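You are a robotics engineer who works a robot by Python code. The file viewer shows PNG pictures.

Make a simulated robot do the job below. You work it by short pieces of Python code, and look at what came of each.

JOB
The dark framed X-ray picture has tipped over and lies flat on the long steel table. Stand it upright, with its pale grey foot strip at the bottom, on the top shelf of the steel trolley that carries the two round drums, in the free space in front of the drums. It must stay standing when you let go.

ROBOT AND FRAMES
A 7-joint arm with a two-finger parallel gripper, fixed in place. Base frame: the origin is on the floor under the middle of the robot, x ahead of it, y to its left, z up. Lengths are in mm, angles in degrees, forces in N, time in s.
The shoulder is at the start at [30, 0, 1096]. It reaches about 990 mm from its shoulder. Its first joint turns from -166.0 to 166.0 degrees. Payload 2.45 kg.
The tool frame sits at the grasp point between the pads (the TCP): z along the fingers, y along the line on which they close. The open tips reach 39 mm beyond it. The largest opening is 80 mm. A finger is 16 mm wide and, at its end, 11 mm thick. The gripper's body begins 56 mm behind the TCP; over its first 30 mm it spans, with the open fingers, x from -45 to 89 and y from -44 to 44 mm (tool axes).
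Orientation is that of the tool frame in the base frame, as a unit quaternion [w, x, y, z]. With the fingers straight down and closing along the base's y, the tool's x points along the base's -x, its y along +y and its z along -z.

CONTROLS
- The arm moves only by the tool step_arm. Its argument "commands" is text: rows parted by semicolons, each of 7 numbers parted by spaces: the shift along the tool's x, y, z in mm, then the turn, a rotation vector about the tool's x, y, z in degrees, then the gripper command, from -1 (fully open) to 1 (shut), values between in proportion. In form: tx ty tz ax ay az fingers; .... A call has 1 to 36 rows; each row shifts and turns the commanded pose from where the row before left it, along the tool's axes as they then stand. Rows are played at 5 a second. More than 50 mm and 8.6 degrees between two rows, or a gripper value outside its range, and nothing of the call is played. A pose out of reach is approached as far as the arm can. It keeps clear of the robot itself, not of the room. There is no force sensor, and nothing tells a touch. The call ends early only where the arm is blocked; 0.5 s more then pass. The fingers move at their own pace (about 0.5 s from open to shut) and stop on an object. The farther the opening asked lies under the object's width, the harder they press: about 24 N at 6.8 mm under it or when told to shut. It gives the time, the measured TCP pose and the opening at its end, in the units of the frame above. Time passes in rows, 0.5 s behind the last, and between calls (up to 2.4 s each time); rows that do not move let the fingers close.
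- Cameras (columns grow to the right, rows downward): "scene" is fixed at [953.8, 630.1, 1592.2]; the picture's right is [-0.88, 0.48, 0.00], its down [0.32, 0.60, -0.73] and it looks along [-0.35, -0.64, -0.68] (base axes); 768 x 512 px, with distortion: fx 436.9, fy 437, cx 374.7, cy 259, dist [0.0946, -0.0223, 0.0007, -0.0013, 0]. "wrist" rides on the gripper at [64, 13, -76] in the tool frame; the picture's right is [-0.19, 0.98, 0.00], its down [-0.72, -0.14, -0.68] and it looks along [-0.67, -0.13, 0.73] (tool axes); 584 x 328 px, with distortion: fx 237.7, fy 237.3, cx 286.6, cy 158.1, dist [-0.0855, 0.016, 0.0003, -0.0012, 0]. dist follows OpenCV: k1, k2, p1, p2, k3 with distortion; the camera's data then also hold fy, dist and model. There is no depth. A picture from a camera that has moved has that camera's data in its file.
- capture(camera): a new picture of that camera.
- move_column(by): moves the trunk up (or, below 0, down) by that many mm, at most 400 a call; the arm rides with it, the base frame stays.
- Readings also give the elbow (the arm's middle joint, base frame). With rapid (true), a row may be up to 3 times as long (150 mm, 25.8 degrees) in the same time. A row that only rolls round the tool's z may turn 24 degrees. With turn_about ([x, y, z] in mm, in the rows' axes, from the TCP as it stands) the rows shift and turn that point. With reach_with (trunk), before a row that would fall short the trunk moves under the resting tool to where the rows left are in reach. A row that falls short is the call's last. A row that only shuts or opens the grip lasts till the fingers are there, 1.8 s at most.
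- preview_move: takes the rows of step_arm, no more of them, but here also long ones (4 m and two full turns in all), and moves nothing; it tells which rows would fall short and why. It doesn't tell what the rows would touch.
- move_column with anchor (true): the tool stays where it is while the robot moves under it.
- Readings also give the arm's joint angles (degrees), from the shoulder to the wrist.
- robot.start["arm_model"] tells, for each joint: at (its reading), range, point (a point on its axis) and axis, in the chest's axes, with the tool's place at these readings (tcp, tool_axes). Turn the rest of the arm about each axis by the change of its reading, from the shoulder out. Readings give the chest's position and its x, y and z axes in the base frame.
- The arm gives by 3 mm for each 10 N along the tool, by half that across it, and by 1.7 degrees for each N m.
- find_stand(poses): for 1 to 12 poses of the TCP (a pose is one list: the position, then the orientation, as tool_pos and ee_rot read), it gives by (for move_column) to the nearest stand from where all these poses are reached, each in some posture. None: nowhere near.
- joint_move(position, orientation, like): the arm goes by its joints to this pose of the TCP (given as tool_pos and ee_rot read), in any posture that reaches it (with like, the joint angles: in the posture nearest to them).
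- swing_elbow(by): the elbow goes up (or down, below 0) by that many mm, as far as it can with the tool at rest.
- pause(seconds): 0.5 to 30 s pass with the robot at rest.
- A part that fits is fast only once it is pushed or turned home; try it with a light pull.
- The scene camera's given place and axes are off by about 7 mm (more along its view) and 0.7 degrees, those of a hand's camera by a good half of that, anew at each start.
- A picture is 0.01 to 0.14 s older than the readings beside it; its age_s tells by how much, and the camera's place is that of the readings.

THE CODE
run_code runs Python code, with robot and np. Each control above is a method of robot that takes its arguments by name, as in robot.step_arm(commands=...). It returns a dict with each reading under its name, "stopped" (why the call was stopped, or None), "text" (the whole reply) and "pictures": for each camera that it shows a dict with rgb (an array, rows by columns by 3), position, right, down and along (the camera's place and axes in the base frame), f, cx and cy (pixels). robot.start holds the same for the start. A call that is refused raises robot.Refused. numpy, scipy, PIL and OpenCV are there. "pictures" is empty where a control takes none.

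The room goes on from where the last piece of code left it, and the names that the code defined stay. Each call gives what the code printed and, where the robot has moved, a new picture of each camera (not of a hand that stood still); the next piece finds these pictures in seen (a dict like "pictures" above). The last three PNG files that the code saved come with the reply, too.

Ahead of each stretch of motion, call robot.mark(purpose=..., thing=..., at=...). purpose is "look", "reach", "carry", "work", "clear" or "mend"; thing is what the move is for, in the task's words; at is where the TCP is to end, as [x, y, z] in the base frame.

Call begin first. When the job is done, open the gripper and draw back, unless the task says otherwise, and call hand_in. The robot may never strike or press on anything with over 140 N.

Request:
begin()

```text
The code runs in /workdir/runs/start0.
t: 0.0
tool_pos: [550.3, -218.9, 1018.6]
ee_rot: [0.0, -0.001, 1.0, 0.0]
grip_width: 80.2
joint angles: [28.8, 31.5, 8.1, 96.9, -5.2, 52.0, -18.7]
elbow: [246.9, -112.3, 1422.2]
trunk travel left (down, up): [-125.0, 415.0]
chest position: [0.1, 0.2, 1096.8]
chest axes: [[1.0, 0.0005, -0.0003], [-0.0005, 1.0, 0.0001], [0.0003, -0.0001, 1.0]]
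at 0 s; pictures: scene, wrist
```

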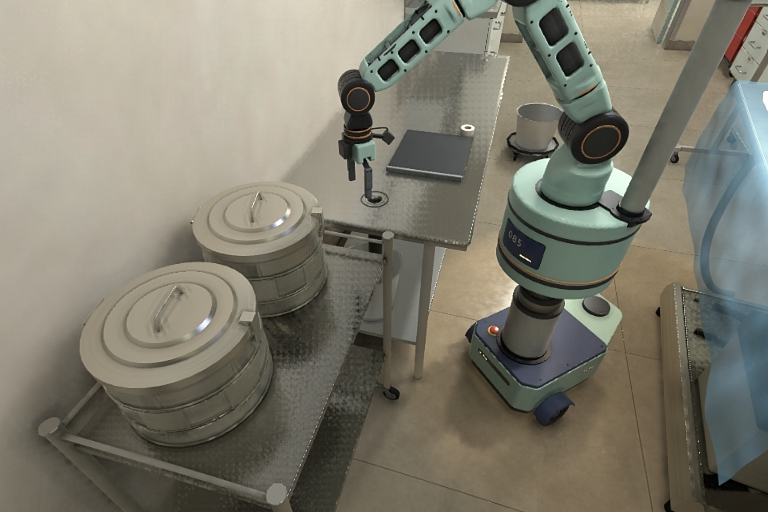

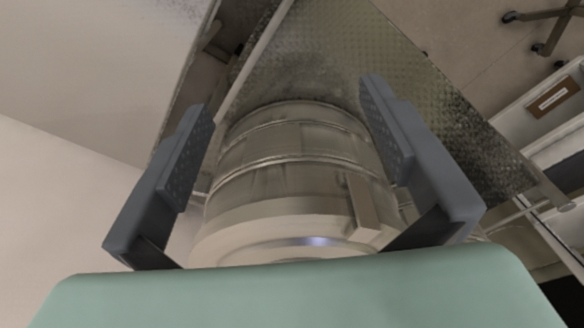

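```python
import numpy as np, cv2
from PIL import Image
s=robot.start
print({k:(v if k!='pictures' else None) for k,v in s.items()})
for c,p in s['pictures'].items():
    print(c,{k:v for k,v in p.items() if k!='rgb'})
im=s['pictures']['scene']['rgb']
def crop(im,x0,y0,x1,y1,z,name):
    Image.fromarray(im[y0:y1,x0:x1]).resize(((x1-x0)*z,(y1-y0)*z),Image.BICUBIC).save(name)
crop(im,330,90,510,260,6,'a.png')
crop(im,0,0,768,512,2,'b.png')
```

```text
{'stopped': None, 'text': 't: 0.0\ntool_pos: [550.3, -218.9, 1018.6]\nee_rot: [0.0, -0.001, 1.0, 0.0]\ngrip_width: 80.2\njoint angles: [28.8, 31.5, 8.1, 96.9, -5.2, 52.0, -18.7]\nelbow: [246.9, -112.3, 1422.2]\ntrunk travel left (down, up): [-125.0, 415.0]\nchest position: [0.1, 0.2, 1096.8]\nchest axes: [[1.0, 0.0005, -0.0003], [-0.0005, 1.0, 0.0001], [0.0003, -0.0001, 1.0]]', 't': 0.0, 'tool_pos': [550.3, -218.9, 1018.6], 'ee_rot': [0.0, -0.001, 1.0, 0.0], 'grip_width': 80.2, 'joint angles': [28.8, 31.5, 8.1, 96.9, -5.2, 52.0, -18.7], 'elbow': [246.9, -112.3, 1422.2], 'trunk travel left (down, up)': [-125.0, 415.0], 'chest position': [0.1, 0.2, 1096.8], 'chest axes': [[1.0, 0.0005, -0.0003], [-0.0005, 1.0, 0.0001], [0.0003, -0.0001, 1.0]], 'pictures': None, 'arm_model': {'at': [28.84, 31.45, 8.06, 96.91, -5.25, 51.97, -18.74], 'range': [[-164.0, 164.0], [-84.0, 118.0], [-147.0, 147.0], [2.0, 147.0], [-164.0, 164.0], [-115.0, 115.0], [-172.0, 172.0]], 'point': [[29.7, 0.0, -172.8], [29.7, 0.1, 0.3], [85.2, -30.6, 104.1], [246.9, -113.2, 325.9], [358.1, -154.7, 283.3], [548.3, -218.9, 126.6], [548.4, -218.9, 56.6]], 'axis': [[0.0003, -0.0001, -1.0], [0.4823, 0.876, 0.0001], [0.4568, -0.2516, 0.8532], [0.3727, 0.9251, 0.0732], [0.7469, -0.2522, -0.6152], [0.3208, 0.9472, 0.0011], [0.0013, 0.0007, -1.0]], 'slides': [False, False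, False, False, False, False, False], 'tcp': [548.6, -218.8, -77.0], 'tool_axes': [[-1.0, -0.0006, -0.0013], [-0.0006, 1.0, 0.0007], [0.0013, 0.0007, -1.0]]}}
scene {'position': array([ 953.8,  630.1, 1592.2]), 'right': array([-0.8785,  0.4777,  0.    ]), 'down': array([ 0.3249,  0.5976, -0.7331]), 'along': array([-0.3501, -0.644 , -0.6802]), 'f': 436.9, 'cx': 374.7, 'cy': 259.0, 'fy': 437.0, 'dist': array([ 0.0946, -0.0223,  0.0007, -0.0013,  0.    ]), 'model': 'radial', 'age_s': 0.107}
wrist {'position': array([ 485.5, -206. , 1095.3]), 'right': array([0.1916, 0.9814, 0.0016]), 'down': array([ 0.7169, -0.141 ,  0.6828]), 'along': array([ 0.6704, -0.1296, -0.7307]), 'f': 237.7, 'cx': 286.6, 'cy': 158.1, 'fy': 237.3, 'dist': array([-0.0855,  0.016 ,  0.0003, -0.0012,  0.    ]), 'model': 'radial', 'age_s': 0.085}
at 0 s; pictures: a.png, b.png
```

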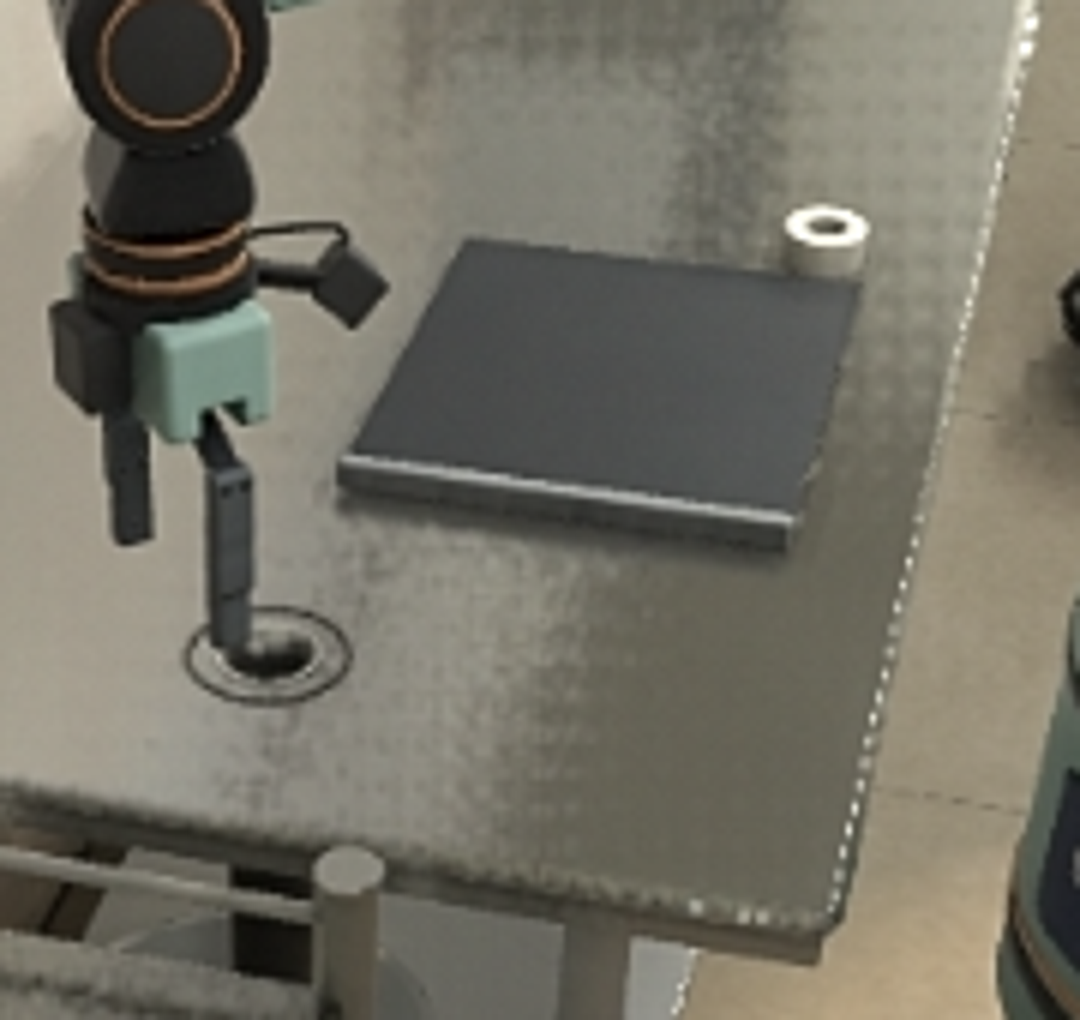

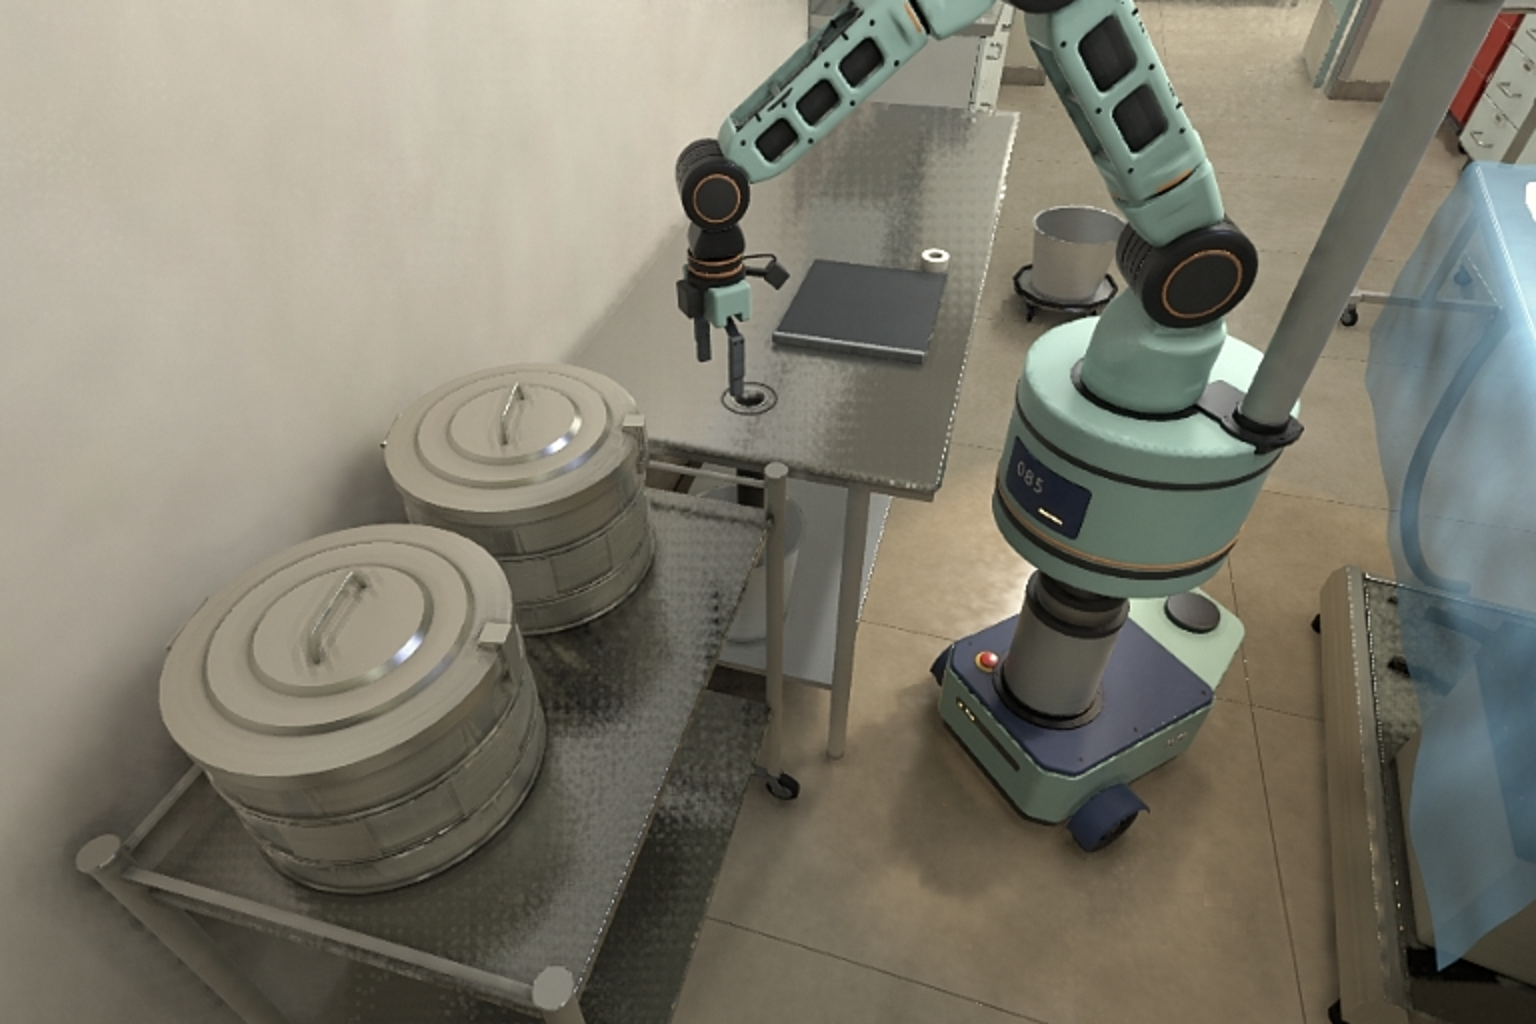

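```python
from scipy.spatial.transform import Rotation as Rot
def K(p): return np.array([[p['f'],0,p['cx']],[0,p['fy'],p['cy']],[0,0,1.]])
def Rc(p): return np.array([p['right'],p['down'],p['along']],float).T
def ray(p,u,v):
    n=cv2.undistortPointsIter(np.array([[[u,v]]],float),K(p),np.array(p['dist'],float),None,None,(3,100,1e-9))[0,0]
    d=Rc(p)@np.array([n[0],n[1],1.]); return d/np.linalg.norm(d)
def atz(p,u,v,z):
    d=ray(p,u,v); o=np.array(p['position'],float); return o+d*(z-o[2])/d[2]
def proj(p,X):
    X=np.atleast_2d(np.array(X,float)); Y=(X-np.array(p['position']))@Rc(p)
    return cv2.projectPoints(Y,np.zeros(3),np.zeros(3),K(p),np.array(p['dist'],float))[0][:,0]
def tri(obs):
    A=np.zeros((3,3));b=np.zeros(3)
    for p,u,v in obs:
        d=ray(p,u,v);M=np.eye(3)-np.outer(d,d);A+=M;b+=M@np.array(p['position'])
    X=np.linalg.solve(A,b)
    return X,[np.round(proj(p,X)[0]-[u,v],1) for p,u,v in obs]
S0=s['pictures']['scene'];W0=s['pictures']['wrist']
np.set_printoptions(precision=1,suppress=True)
print('table leg foot',atz(S0,418.5,377,0))
print('trolley wheel',atz(S0,391,398,0))
for z in (750,800,850,900):
    print(z,'leg top',atz(S0,429,245,z-30),'corner',atz(S0,469,243,z),'far corner',atz(S0,509,57,z),'post top',atz(S0,388,235,z))
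    print('   pic',[atz(S0,330+u/6-.5,90+v/6-.5,z+25) for u,v in [(338,457),(797,520),(862,283),(465,240)]])
print(proj(S0,[[550.3,-218.9+45,1018.6-39],[550.3,-218.9-45,1018.6-39]]))
crop(im,280,190,480,420,5,'a.png')
crop(W0['rgb'],0,0,584,328,3,'b.png')
crop(im,0,330,400,512,4,'c.png')
```

```text
table leg foot [ 317.1 -162.4    0. ]
trolley wheel [ 463.9 -135.4    0. ]
750 leg top [ 330.2 -171.8  720. ] corner [243.8 -95.6 750. ] far corner [ -880.4 -1227.2   750. ] post top [ 434.4 -241.5  750. ]
   pic [array([ 265.4, -553.1,  775. ]), array([  69.6, -366.9,  775. ]), array([-135.9, -574.1,  775. ]), array([  56.4, -750. ,  775. ])]
800 leg top [ 365.9 -125.9  770. ] corner [285.9 -52.5 800. ] far corner [ -771.5 -1116.9   800. ] post top [ 465.2 -189.7  800. ]
   pic [array([ 307.5, -480.7,  825. ]), array([ 123.7, -305.9,  825. ]), array([ -69.2, -500.4,  825. ]), array([ 111.3, -665.6,  825. ])]
850 leg top [401.7 -79.9 820. ] corner [328.1  -9.5 850. ] far corner [ -662.6 -1006.6   850. ] post top [ 496.1 -138.   850. ]
   pic [array([ 349.7, -408.3,  875. ]), array([ 177.8, -244.9,  875. ]), array([  -2.6, -426.7,  875. ]), array([ 166.2, -581.1,  875. ])]
900 leg top [437.4 -33.9 870. ] corner [370.2  33.6 900. ] far corner [-553.7 -896.4  900. ] post top [526.9 -86.3 900. ]
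   pic [array([ 391.8, -335.9,  925. ]), array([ 231.9, -183.9,  925. ]), array([  64.1, -353. ,  925. ]), array([ 221.1, -496.7,  925. ])]
[[362.6 192.9]
 [346.6 175.3]]
at 0 s; pictures: a.png, b.png, c.png
```

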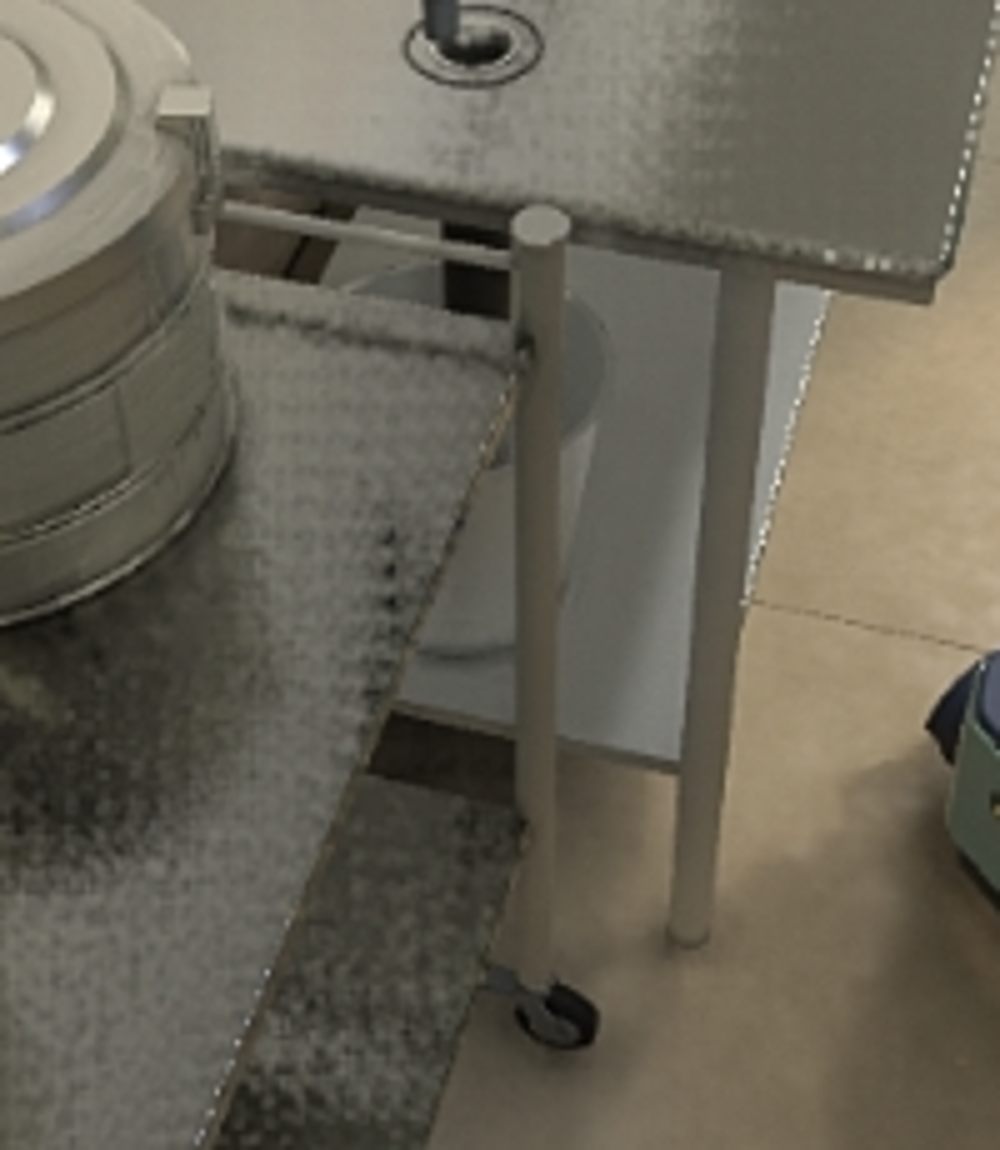

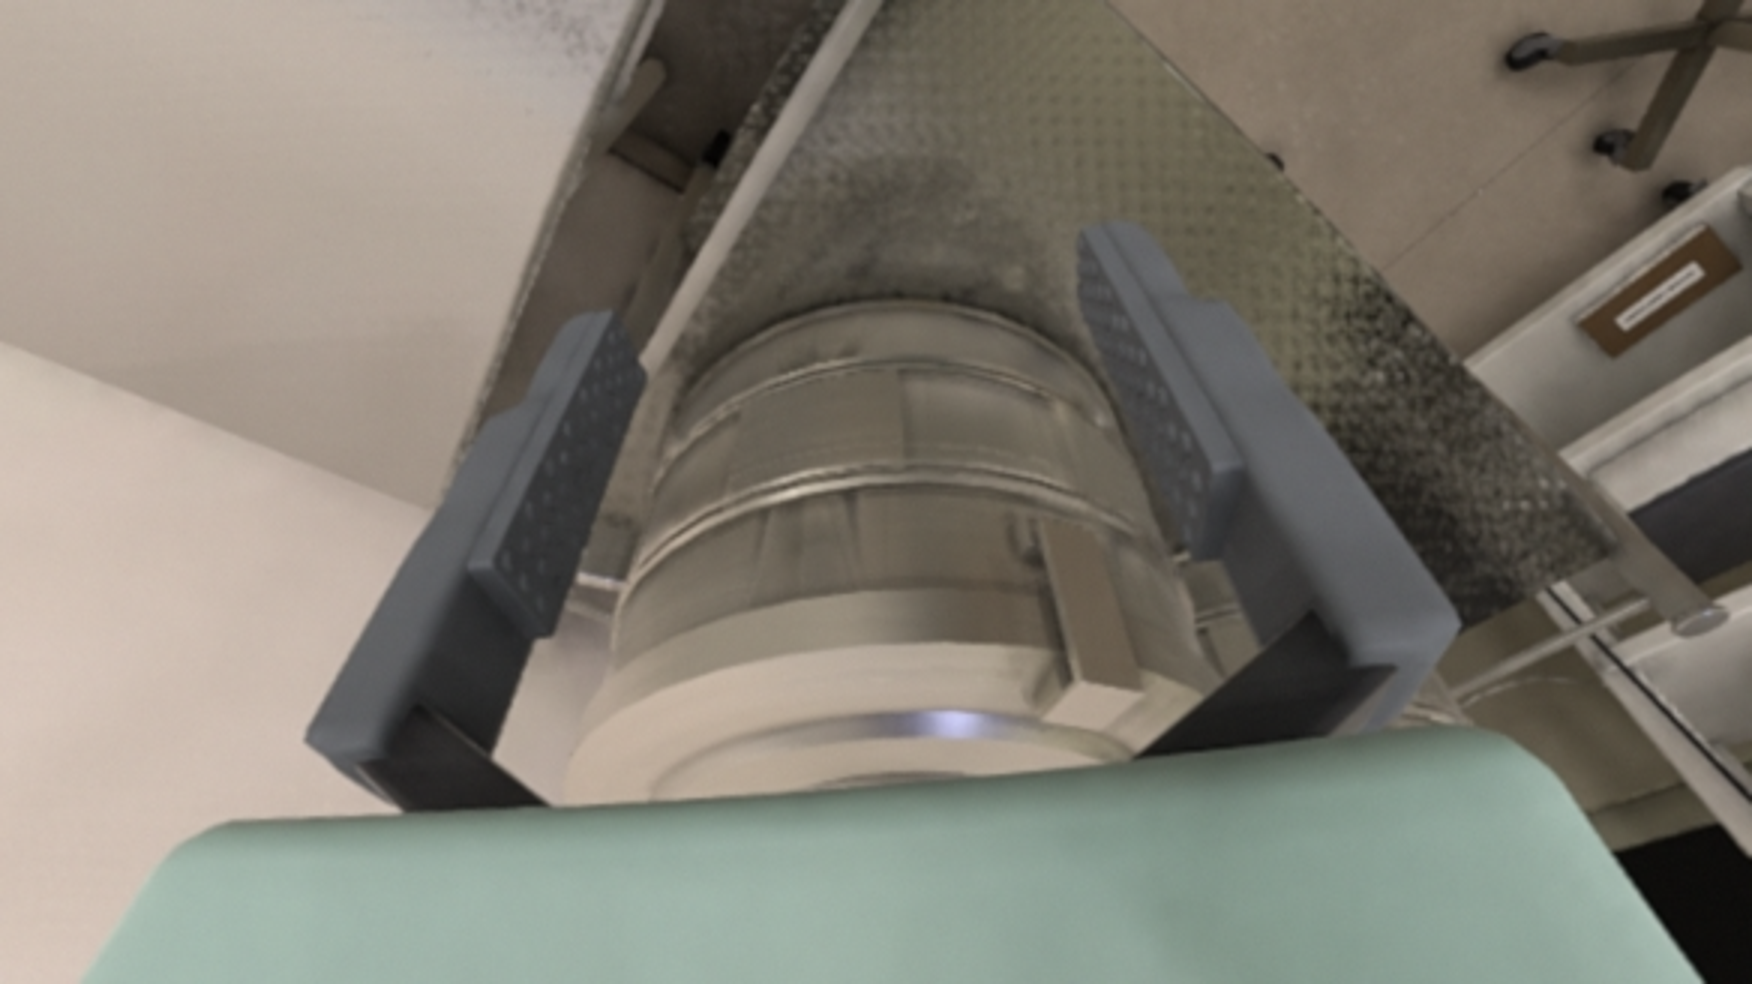

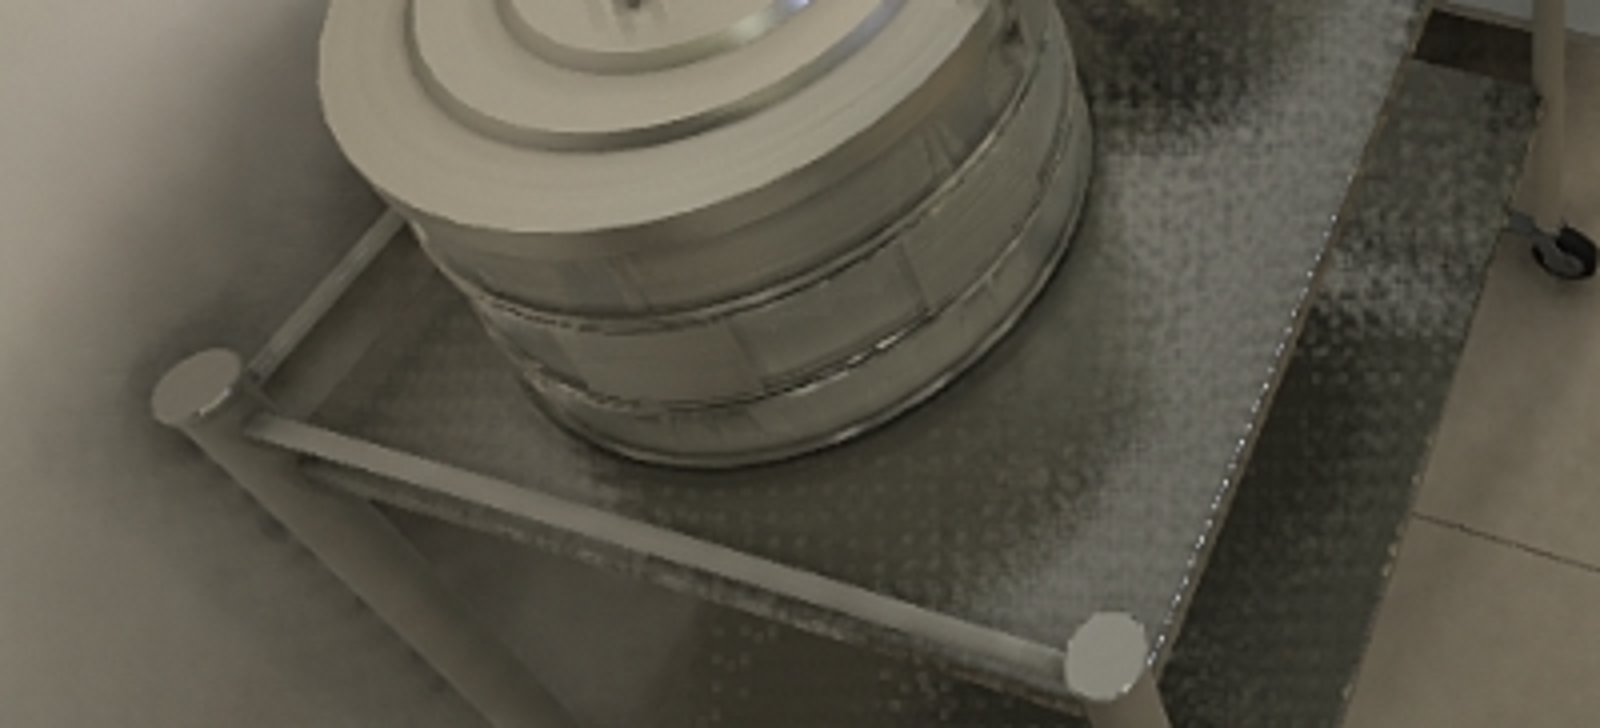

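```python
print('post2 top',tri([(S0,1106/4-.5,330+655/4-.5),(W0,1699/3-.5,620/3-.5)]))
print('latch',tri([(S0,280+186/5-.5,190+101/5-.5),(W0,1093/3-.5,703/3-.5)]))
print('wrist proj of fingertips', (proj(W0,[[550.3-8,-218.9+40,1018.6-39],[550.3+8,-218.9+40,1018.6-39],[550.3-8,-218.9-40,1018.6-39],[550.3+8,-218.9-40,1018.6-39]])+.5)*3)
# average several frames for a cleaner scene picture
fr=[robot.capture(camera='scene')['pictures']['scene']['rgb'].astype(float) for i in range(6)]
print(np.abs(fr[0]-fr[1]).mean())
avg=np.mean(fr,0).astype(np.uint8)
def cropg(im,x0,y0,x1,y1,z,name,g=1.0):
    a=(255*(im[y0:y1,x0:x1]/255.)**g).astype(np.uint8)
    Image.fromarray(a).resize(((x1-x0)*z,(y1-y0)*z),Image.LANCZOS).save(name)
cropg(avg,378,115,488,190,14,'a.png',0.7)
cropg(avg,330,120,400,210,12,'b.png',0.7)
cropg(avg,450,80,700,440,3,'c.png',0.8)
```

```text
post2 top (array([969.2, 310.5, 832.7]), [array([-5.7, -1.5]), array([ 3.8, -3.2])])
latch (array([ 680.5, -169.5,  985.1]), [array([-2.8, -2.8]), array([ 5.2, -8.7])])
wrist proj of fingertips [[1080.1  229.1]
 [1079.8  310.2]
 [ 637.   308.5]
 [ 668.6  378.3]]
0.8107469346788194
at 0 s; pictures: a.png, b.png, c.png
```

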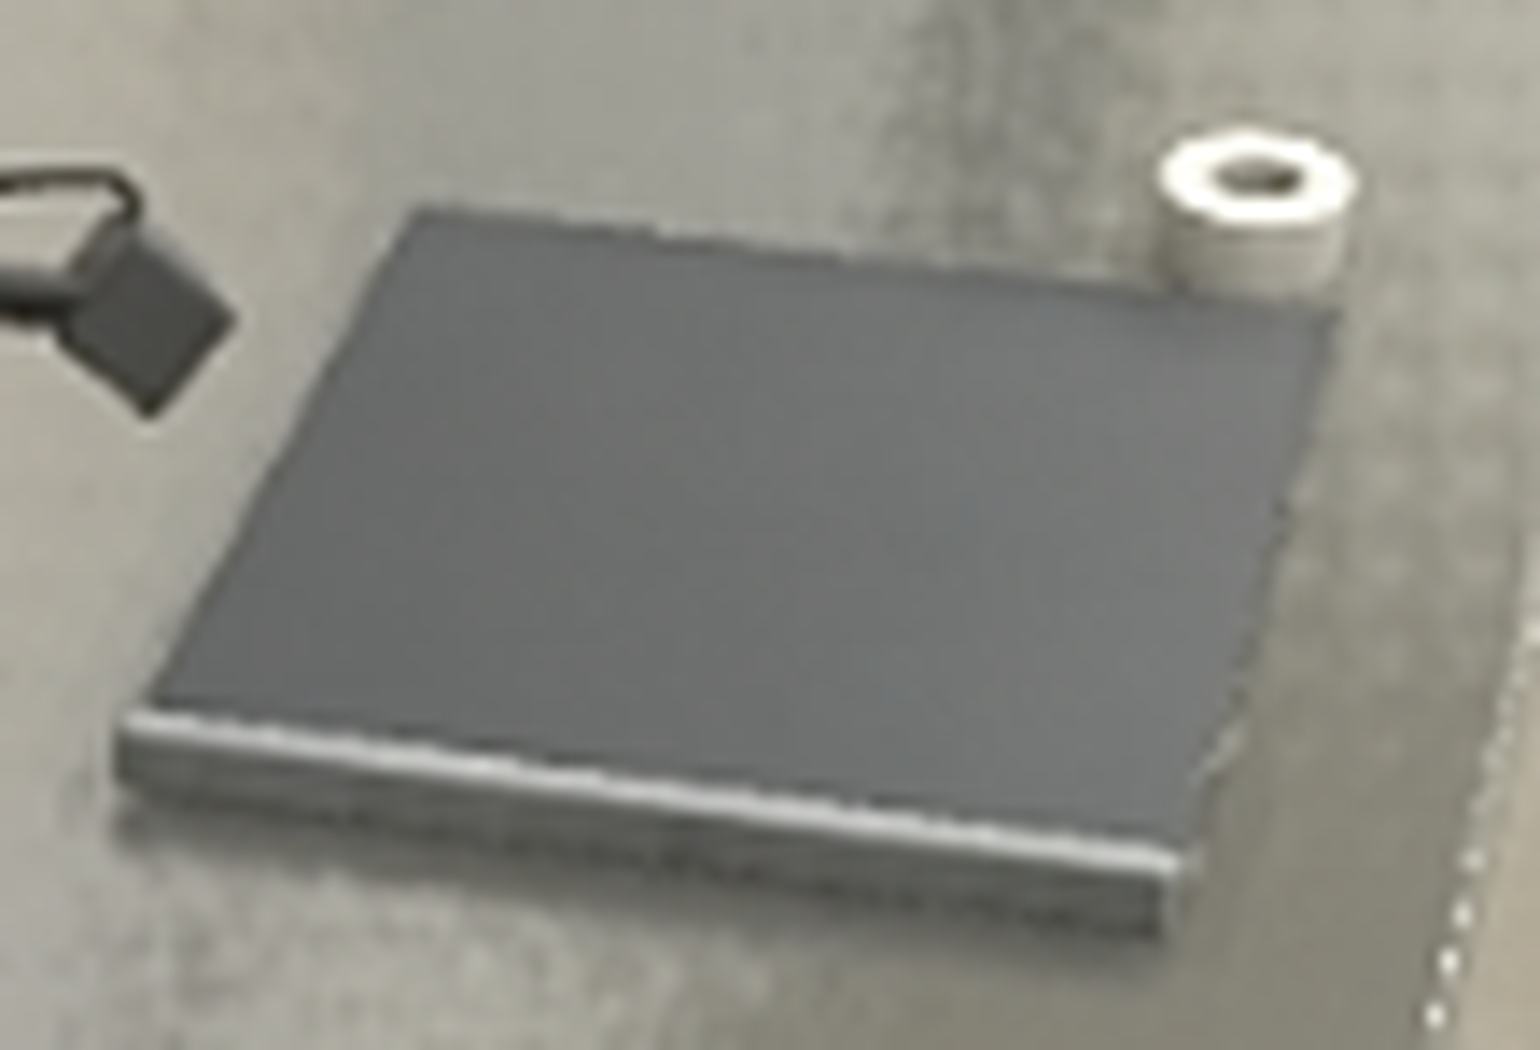

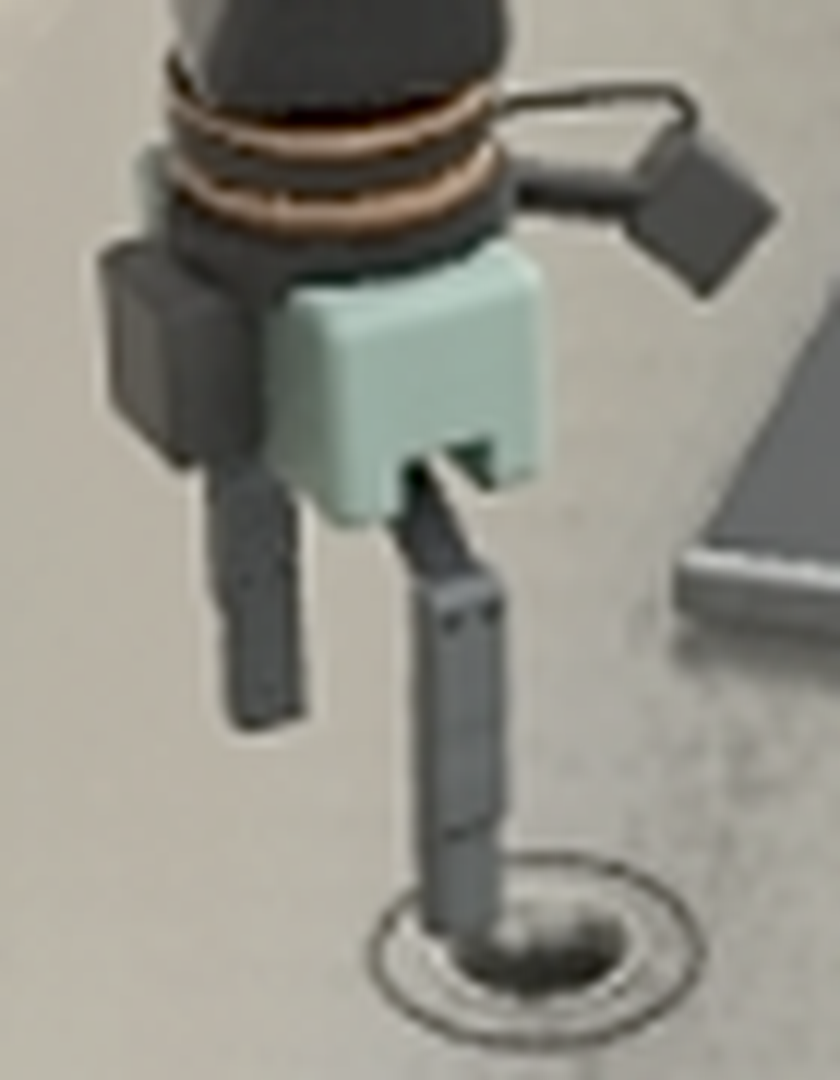

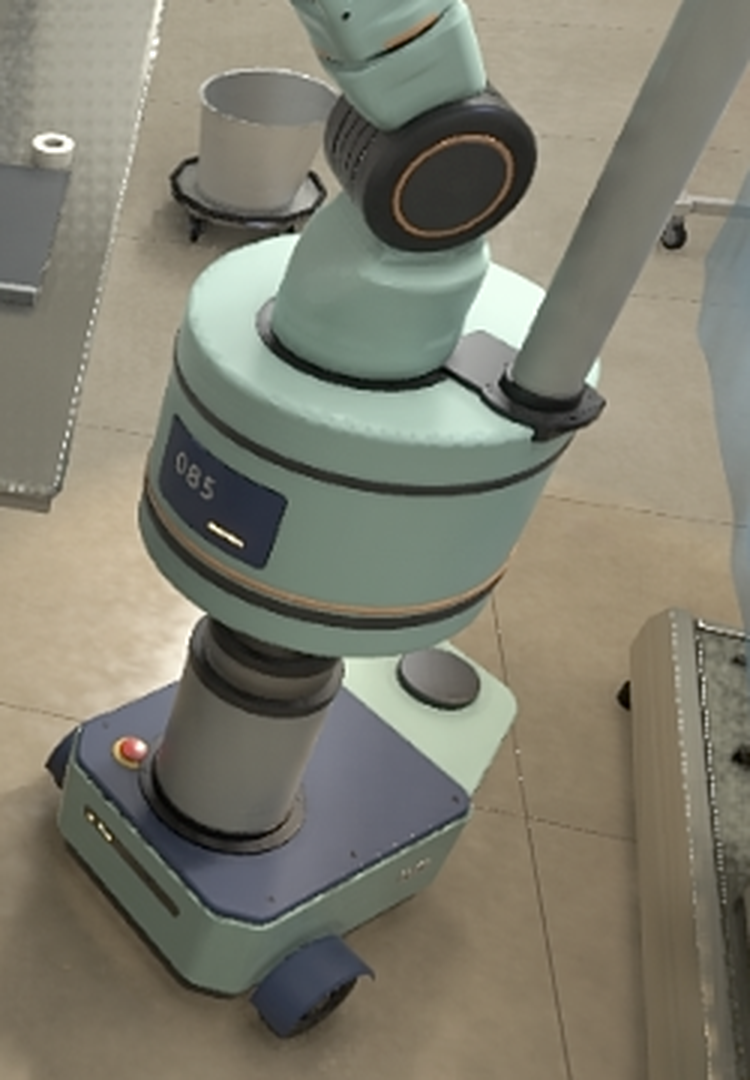

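```python
from scipy.optimize import least_squares
def adj(p,rv,dp=(0,0,0)):
    R=Rc(p); U_,_,Vt=np.linalg.svd(R); R=U_@Vt
    R=R@Rot.from_rotvec(np.radians(rv)).as_matrix()
    q=dict(p); q['right'],q['down'],q['along']=R[:,0],R[:,1],R[:,2]; q['position']=np.array(p['position'])+np.array(dp); return q
S=adj(S0,[0.62,-0.68,0])
print(proj(S,[[550.3,-218.9+45,1018.6-39],[550.3,-218.9-45,1018.6-39],[485.5,-206,1095.3]]), (330+460/12-.5,120+930/12-.5),(330+265/12-.5,120+720/12-.5))
print('post2 top',tri([(S,1106/4-.5,330+655/4-.5),(W0,1699/3-.5,620/3-.5)]))
print('latch',tri([(S,280+186/5-.5,190+101/5-.5),(W0,1093/3-.5,703/3-.5)]))
print('table leg foot',atz(S,280+688/5-.5,190+935/5-.5,0))
for z in (700,720,740,760,780): print(z,atz(S,280+747/5-.5,190+275/5-.5,z))
# pad extents
for u,v,y in [(1215,475,40),(1195,558,40),(1080,238,40),(495,568,-40),(550,635,-40),(612,312,-40),(647,375,-40)]:
    d=ray(W0,u/3-.5,v/3-.5);o=W0['position'];X=o+d*((-218.9+y)-o[1])/d[1];print((X-[550.3,-218.9,1018.6])*[-1,1,-1])
am=s['arm_model']
def fk(q,chest=np.array([0,0,1096.8]),pts=False):
    T=np.eye(4);P=[]
    for i in range(7):
        a=np.array(am['axis'][i]);a=a/np.linalg.norm(a);p=np.array(am['point'][i])
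        P.append(T[:3,:3]@p+T[:3,3]+chest)
        R=Rot.from_rotvec(a*np.radians(q[i]-am['at'][i])).as_matrix()
        M=np.eye(4);M[:3,:3]=R;M[:3,3]=p-R@p;T=T@M
    pos=T[:3,:3]@np.array(am['tcp'])+T[:3,3]+chest
    R=T[:3,:3]@np.array(am['tool_axes']).T
    return (pos,R,np.array(P)) if pts else (pos,R)
lo=np.array(am['range'])[:,0];hi=np.array(am['range'])[:,1]
def ik(pos,R,q0,chest=np.array([0,0,1096.8]),w=0.02):
    def f(q):
        p,r=fk(q,chest);return np.r_[p-pos,5*np.degrees(Rot.from_matrix(R.T@r).as_rotvec()),w*(q-q0)]
    r=least_squares(f,np.clip(q0,lo+.1,hi-.1),bounds=(lo,hi));return r.x,np.linalg.norm(r.fun[:6])
print(fk(am['at'],pts=True))
```

```text
[[367.9 197.7]
 [351.9 180.3]
 [384.9 142.6]] (367.8333333333333, 197.0) (351.5833333333333, 179.5)
post2 top (array([969.5, 303.6, 835.9]), [array([-2.6, -0.7]), array([ 1.6, -1.5])])
latch (array([ 684.9, -174.7,  990. ]), [array([-0.2, -0.2]), array([ 0.3, -0.6])])
table leg foot [ 327.1 -198.8    0. ]
700 [ 316.6 -219.1  700. ]
720 [ 330.9 -200.1  720. ]
740 [ 345.2 -181.1  740. ]
760 [ 359.5 -162.   760. ]
780 [ 373.7 -143.   780. ]
[  8.4  40.  -23. ]
[ -6.2  40.  -22.2]
[ 6.3 40.  39.1]
[ 11.8 -40.  -25.6]
[ -1.4 -40.  -25.8]
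[ 13.  -40.   29.3]
[ -1.5 -40.   31.1]
(array([ 548.6, -218.8, 1019.8]), array([[-1., -0.,  0.],
       [-0.,  1.,  0.],
       [-0.,  0., -1.]]), array([[  29.7,    0. ,  924. ],
       [  29.7,    0.1, 1097.1],
       [  85.2,  -30.6, 1200.9],
       [ 246.9, -113.2, 1422.7],
       [ 358.1, -154.7, 1380.1],
       [ 548.3, -218.9, 1223.4],
       [ 548.4, -218.9, 1153.4]]))
at 0 s; pictures: none, as the robot has not moved
```

```python
ZT=745
c0=atz(S,469,242.5,ZT);c1=atz(S,509,57,ZT);c2=atz(S,325,220,ZT)
print(c0,c1,c2, np.degrees(np.arctan2(*(c0-c1)[1::-1])), np.degrees(np.arctan2(*(c0-c2)[1::-1])))
ang=np.radians(45.0)
U=np.array([np.cos(ang),np.sin(ang),0]);V=np.array([-np.sin(ang),np.cos(ang),0]);Z=np.array([0,0,1.])
B=np.array([U,V,Z]).T
uv=lambda X:np.array(X)@B
xyz=lambda a:B@np.array(a,float)
print('table',uv(c0),uv(c1),uv(c2))
pc=[(378+u/14-.5,115+v/14-.5) for u,v in [(118,722),(1182,868),(1342,312),(415,205)]]
print('pic',[uv(atz(S,*p,ZT+25)) for p in pc])
print('pic bottom',[uv(atz(S,378+u/14-.5,115+v/14-.5,ZT)) for u,v in [(115,785),(1168,938)]])
print('roll',uv(atz(S,467.4,127.2,ZT+28)),'drain',uv(atz(S,374.3,198.7,ZT)))
print('posts',[uv(atz(S,u,v,836)) for u,v in [(387.7,234.6),(276,493.3),(48.6,426.3)]])
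for z in (700,720,740): print(z,'shelf edge',[uv(atz(S,u,v,z)) for u,v in [(383,264),(355,338),(289,494)]],'wrist',[uv(atz(W0,u/3,v/3,z)) for u,v in [(1110,0),(1470,365),(1610,545)]])
print('drum base',[uv(atz(S,u,v,720)) for u,v in [(327,272),(320,292),(300,307),(280,314),(272,365),(265,395),(240,424),(190,445)]])
def Rxz(x,z):
    x=np.array(x,float);z=np.array(z,float);z/=np.linalg.norm(z);x=x-z*(x@z);x/=np.linalg.norm(x);return np.array([x,np.cross(z,x),z]).T
q0=np.array(am['at'])
for nm,x,j7 in (('x=+v',V,0),('x=-v',-V,150),('x=-v',-V,-170)):
    qq=q0.copy();qq[6]=j7
    qa,e=ik(xyz([-370,-630,790]),Rxz(x,-Z),qq);qb,e2=ik(xyz([-370,-490,790]),Rxz(x,-Z),qa);print(nm,qa,e,qb,e2)
rng=np.random.default_rng(0)
for nm,x in (('x=-u',-U),('x=+u',U)):
  for k in range(8):
    qq=np.array([130,40,0,100,0,0,0])+rng.normal(size=7)*[30,20,50,10,90,80,90]
    qa,e=ik(xyz([-370,-240,758]),Rxz(x,-V),qq)
    if e<1: print(nm,qa,uv(fk(qa,pts=True)[2][3]))
```

```text
[ 238.9 -126.9  745. ] [ -921.2 -1314.9   745. ] [ 573.6 -436.4  745. ] 45.679937509650486 137.23778736725467
table [  79.2 -258.7  745. ] [-1581.1  -278.4   745. ] [  97.  -714.2  745. ]
pic [array([-236.7, -606.9,  770. ]), array([-241.4, -332. ,  770. ]), array([-545.8, -334.2,  770. ]), array([-541.3, -603.1,  770. ])]
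pic bottom [array([-246.9, -610.4,  745. ]), array([-248.8, -333.5,  745. ])]
roll [-616.5 -368.5  773. ] drain [ -61.5 -597.9  745. ]
posts [array([ 219.8, -472.6,  836. ]), array([ 900.2, -466.4,  836. ]), array([ 904.9, -899.2,  836. ])]
700 shelf edge [array([ 196.4, -492.2,  700. ]), array([ 480.2, -483.6,  700. ]), array([ 855.1, -485.1,  700. ])] wrist [array([ 329.7, -467.5,  700. ]), array([ 702.6, -467.7,  700. ]), array([1034.4, -480.3,  700. ])]
720 shelf edge [array([ 217.1, -486.2,  720. ]), array([ 494.5, -477.9,  720. ]), array([ 861. , -479.4,  720. ])] wrist [array([ 323. , -468.6,  720. ]), array([ 677.1, -468.7,  720. ]), array([ 992. , -480.7,  720. ])]
740 shelf edge [array([ 237.8, -480.3,  740. ]), array([ 508.9, -472.2,  740. ]), array([ 866.9, -473.6,  740. ])] wrist [array([ 316.3, -469.7,  740. ]), array([ 651.5, -469.8,  740. ]), array([ 949.7, -481.2,  740. ])]
drum base [array([ 295.2, -631.3,  720. ]), array([ 374.2, -620.4,  720. ]), array([ 439.6, -650.2,  720. ]), array([ 476.2, -689.9,  720. ]), array([ 621.9, -638.1,  720. ]), array([ 695.2, -617. ,  720. ]), array([ 768.2, -635. ,  720. ]), array([ 832.6, -707.3,  720. ])]
x=+v [ 79.2  72.3   3.4  54.   -4.1  53.8 -30.8] 0.013670645057941452 [ 87.2  58.    3.5  87.3  -5.2  34.8 -36. ] 0.006891007255305872
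x=-v [ 76.9  72.3  -1.8  54.    2.1  53.8 146.3] 0.013007616970906563 [ 84.2  58.   -0.9  87.3   1.2  34.7 139.3] 0.006992184704981243
x=-v [ 107.1   92.    76.9   65.1  -89.9   75.7 -172. ] 35.88999119242806 [ 125.7   90.    75.5   88.1  -90.    75.5 -172. ] 4.332173622397052
x=-u [164.   87.7  30.  109.   67.3  56.3  88.1] [-344.3  158.8 1078.9]
x=-u [ 109.5   83.8  -22.3  109.   -70.2 -115.   -93.3] [-353.  -182.6 1104.5]
x=-u [129.6  79.3  -3.1 109.   94.4  93.6  82. ] [-383.2  -57.2 1133.7]
x=-u [137.9  79.4   5.  109.  -91.3 -84.9 -98.3] [-384.6   -3.8 1132.8]
x=-u [145.8  80.6  12.6 109.   83.2  76.4  82.3] [-379.8   47.  1125. ]
x=-u [113.4  82.3 -18.6 109.  106.3 110.8  85.2] [-362.  -159.  1113.9]
x=+u [ 109.5   83.8  -22.3  109.   -70.2 -115.    86.6] [-353.  -182.6 1104.5]
x=+u [132.3  79.2  -0.4 109.   92.5  90.8 -98.2] [-384.4  -39.7 1134.2]
x=+u [164.   87.7  30.  109.   67.3  56.3 -91.9] [-344.3  158.8 1078.9]
x=+u [156.   83.8  22.3 109.   75.1  65.3 -95.4] [-364.5  111.  1104.4]
x=+u [ 118.3   80.9  -13.9  109.   -77.5 -105.6   83.7] [-371.1 -128.8 1122.9]
x=+u [ 123.6   79.9   -8.8  109.   -81.4 -100.    82.7] [-378.3  -95.5 1129.7]
at 0 s; pictures: none, as the robot has not moved
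```

```python
from scipy.spatial.transform import Slerp, RotationSpline
from scipy.interpolate import CubicSpline, PchipInterpolator
def q2R(q): return Rot.from_quat([q[1],q[2],q[3],q[0]]).as_matrix()
def R2q(R):
    q=Rot.from_matrix(R).as_quat();return [q[3],q[0],q[1],q[2]]
def Rdown(a): return Rxz([np.cos(np.radians(a)),np.sin(np.radians(a)),0],-Z)
def rot(ax,a): return Rot.from_rotvec(np.radians(a)*np.array(ax,float)/np.linalg.norm(ax)).as_matrix()
def sample(fn,vmax=40,wmax=7.5,ramp=2.0,ramp_end=None):
    # fn(t in 0..1)->(pos,R); rows with eased ends
    ts=np.linspace(0,1,401);P=[fn(t) for t in ts]
    c=[0]
    for a,b in zip(P[:-1],P[1:]):
        c.append(c[-1]+max(np.linalg.norm(b[0]-a[0])/vmax,np.degrees(Rot.from_matrix(a[1].T@b[1]).magnitude())/wmax,1e-9))
    c=np.array(c);re=ramp if ramp_end is None else ramp_end
    n=1
    while True:
        k=np.arange(n)+.5;w=np.minimum(1,np.minimum(k/max(ramp,1e-6),(n-k)/max(re,1e-6)))
        if w.sum()>=c[-1]:break
        n+=1
    ss=np.cumsum(w)/w.sum()*c[-1]
    return [fn(t) for t in np.interp(ss,c,ts)]
def rows(start,poses,g):
    p,R=start;out=[]
    gs=g if hasattr(g,'__len__') else [g]*len(poses)
    for (p2,R2),gg in zip(poses,gs):
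        d=R.T@(p2-p);r=np.degrees(Rot.from_matrix(R.T@R2).as_rotvec())
        out.append(' '.join('%.3f'%x for x in [*d,*r,gg]));p,R=p2,R2
    return '; '.join(out)
def sim(poses,q,chest=np.array([0,0,1096.8]),every=3):
    for i,(p,R) in enumerate(poses):
        q,e=ik(p,R,q,chest)
        if i%every==0 or i==len(poses)-1:
            P=fk(q,chest,True)[2];print(i,uv(p),q,round(e,1),'elbow',uv(P[3]),'wrist',uv(P[5]))
    return q
cmd=(np.array(s['tool_pos']),Rdown(180))
def path1(t):
    P=PchipInterpolator([0,.6,1],[uv(cmd0[0]),[-140,-590,1000],[-390,-665,900]])(t)
    return xyz(P),Rdown(180-225*t)
cmd0=cmd
qa=sim(sample(path1),q0,every=6)
# carry check
tilt=15
Rg=rot(Z,tilt)@Rxz(-U,-V)
Rf=rot(Z,90)@rot(-V,90)@Rg
print('Rf x,z',uv(Rf[:,0]),uv(Rf[:,2]))
Rf2=rot(Z,90)@rot(-V,-90)@Rg
print('Rf2 x,z',uv(Rf2[:,0]),uv(Rf2[:,2]))
```

```text
0 [ 229.1 -544.  1018.6] [ 28.9  31.5   7.5  97.   -5.   51.9 -17.5] 0.0 elbow [  94.2 -255.1 1422.4] wrist [ 229.1 -543.9 1222.2]
6 [ 109.6 -551.8 1016.4] [ 32.7  28.6  -3.7 102.2   2.3  49.3   7.6] 0.0 elbow [  67.3 -245.1 1434.2] wrist [ 109.7 -551.7 1220. ]
12 [ -15.1 -568.5 1010. ] [ 37.3  31.1 -15.3 100.3  10.2  50.   32.9] 0.0 elbow [  43.3 -262.3 1424.7] wrist [ -15.1 -568.5 1213.6]
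18 [-140. -590. 1000.] [ 43.   38.6 -25.8  91.6  19.5  54.3  59.6] 0.0 elbow [  13.5 -302.3 1391.8] wrist [-139.9 -590.  1203.6]
24 [-265.  -621.5  964. ] [ 51.5  52.8 -33.7  74.5  30.2  61.5  91. ] 0.0 elbow [ -39.4 -359.2 1316.2] wrist [-264.9 -621.5 1167.6]
30 [-384.8 -663.1  902.8] [ 65.3  74.  -38.7  40.2  38.7  74.1 132.9] 0.0 elbow [-140.7 -385.9 1179.3] wrist [-384.7 -663.1 1106.4]
31 [-390. -665.  900.] [ 66.3  75.3 -38.9  37.5  38.9  75.1 135.3] 0.0 elbow [-147.8 -384.6 1170.1] wrist [-389.9 -665.  1103.6]
Rf x,z [ 0.3 -0.  -1. ] [ 1.  -0.   0.3]
Rf2 x,z [ 0.3 -0.   1. ] [ 1.  -0.  -0.3]
at 0 s; pictures: none, as the robot has not moved
```

```python
Rt0=q2R(s['ee_rot']);Rcw=Rt0.T@Rc(W0);pcw=Rt0.T@(W0['position']-np.array(s['tool_pos']))
print(pcw)
def wcam(p,R):
    q=dict(W0);M=R@Rcw;q['right'],q['down'],q['along']=M.T;q['position']=p+R@pcw;return q
pic=np.array([xyz(a) for a in [(-238,-605,773),(-241,-332,773),(-545,-334,773),(-541,-604,773),(-616,-368,773)]])
def path1(t):
    P=PchipInterpolator([0,.65,1],[uv(cmd0[0]),[-150,-590,1010],[-390,-650,900]])(t)
    return xyz(P),Rdown(180-225*t)
for t in (.55,.6,.65,.7,.8,.9,1): print(t,uv(path1(t)[0]),np.round(proj(wcam(*path1(t)),pic)).tolist())
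ps=sample(lambda t:path1(.65*t),wmax=8.2)
print(len(ps));print(robot.preview_move(commands=rows(cmd,ps,-1))['text'])
```

```text
[ 64.8  13.  -76.7]
0.55 [ -86.6 -579.6 1012.6] [[302.0, 123.0], [137.0, 125.0], [189.0, 224.0], [296.0, 224.0], [208.0, 238.0]]
0.6 [-118.2 -584.8 1011.3] [[315.0, 102.0], [153.0, 133.0], [222.0, 227.0], [329.0, 215.0], [243.0, 239.0]]
0.65 [-150. -590. 1010.] [[320.0, 78.0], [167.0, 139.0], [252.0, 227.0], [360.0, 201.0], [276.0, 237.0]]
0.7 [-182.4 -595.9 1005.4] [[316.0, 55.0], [178.0, 147.0], [279.0, 225.0], [388.0, 184.0], [306.0, 233.0]]
0.8 [-249.4 -611.2  980.8] [[274.0, 24.0], [193.0, 170.0], [327.0, 222.0], [434.0, 144.0], [361.0, 224.0]]
0.9 [-318.8 -629.7  942.6] [[202.0, 45.0], [210.0, 205.0], [370.0, 222.0], [462.0, 101.0], [412.0, 216.0]]
1 [-390. -650.  900.] [[153.0, 123.0], [240.0, 245.0], [413.0, 226.0], [458.0, 71.0], [462.0, 209.0]]
20
every row is in reach
at 0 s; pictures: scene, wrist
```

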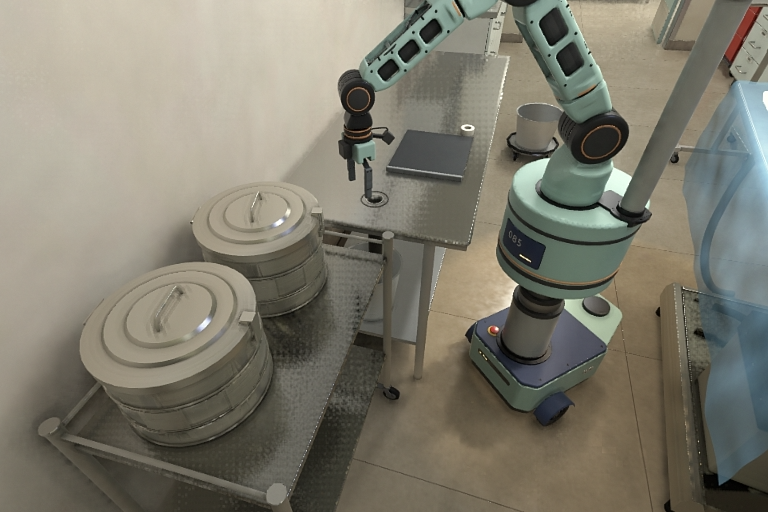

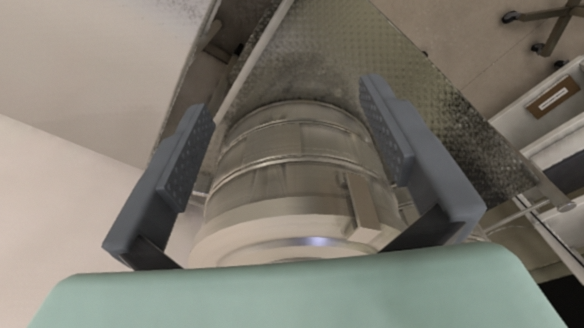

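```python
log=[]
def go(poses,g,**kw):
    global cmd,last
    r=robot.step_arm(commands=rows(cmd,poses,g),**kw);last=r
    cmd=poses[-1]
    Rm=q2R(r['ee_rot'])
    print('stopped',r['stopped'],'t',r['t'],'uvz',uv(r['tool_pos']),'err',uv(np.array(r['tool_pos'])-cmd[0]),'roterr(tool)',np.round(np.degrees(Rot.from_matrix(cmd[1].T@Rm).as_rotvec()),2).tolist(),'w',r['grip_width'],'q',r['joint angles'],'chest',r['chest position'],'elbow',uv(r['elbow']))
    return r
def snap(n=4):
    out={}
    for c in ('scene','wrist'):
        ps=[robot.capture(camera=c)['pictures'][c] for i in range(n)]
        p=dict(ps[-1]);p['rgb']=np.mean([x['rgb'].astype(float) for x in ps],0).astype(np.uint8);out[c]=p
    out['pos']=np.array(last['tool_pos']);out['R']=q2R(last['ee_rot']);out['w']=last['grip_width'];log.append(out);return out
robot.mark(purpose='reach',thing='X-ray picture',at=xyz([-390,-630,793]).tolist())
go(sample(lambda t:path1(.6*t),wmax=8.2),-1)
v1=snap()
cropg(v1['wrist']['rgb'],60,0,460,280,4,'a.png',0.8)
cropg(v1['scene']['rgb'],330,60,510,220,7,'b.png',0.8)
```

```text
stopped None t 4.3 uvz [-118.1 -585.5 1010.4] err [ 0.1 -0.7 -0.9] roterr(tool) [0.06, 0.15, -0.03] w 80.2 q [40.1, 36.6, -26.9, 93.5, 19.4, 54.6, 61.3] chest [0.1, 0.1, 1096.8] elbow [  29.3 -293.2 1398.7]
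at 4 s; pictures: scene, wrist, a.png, b.png
```

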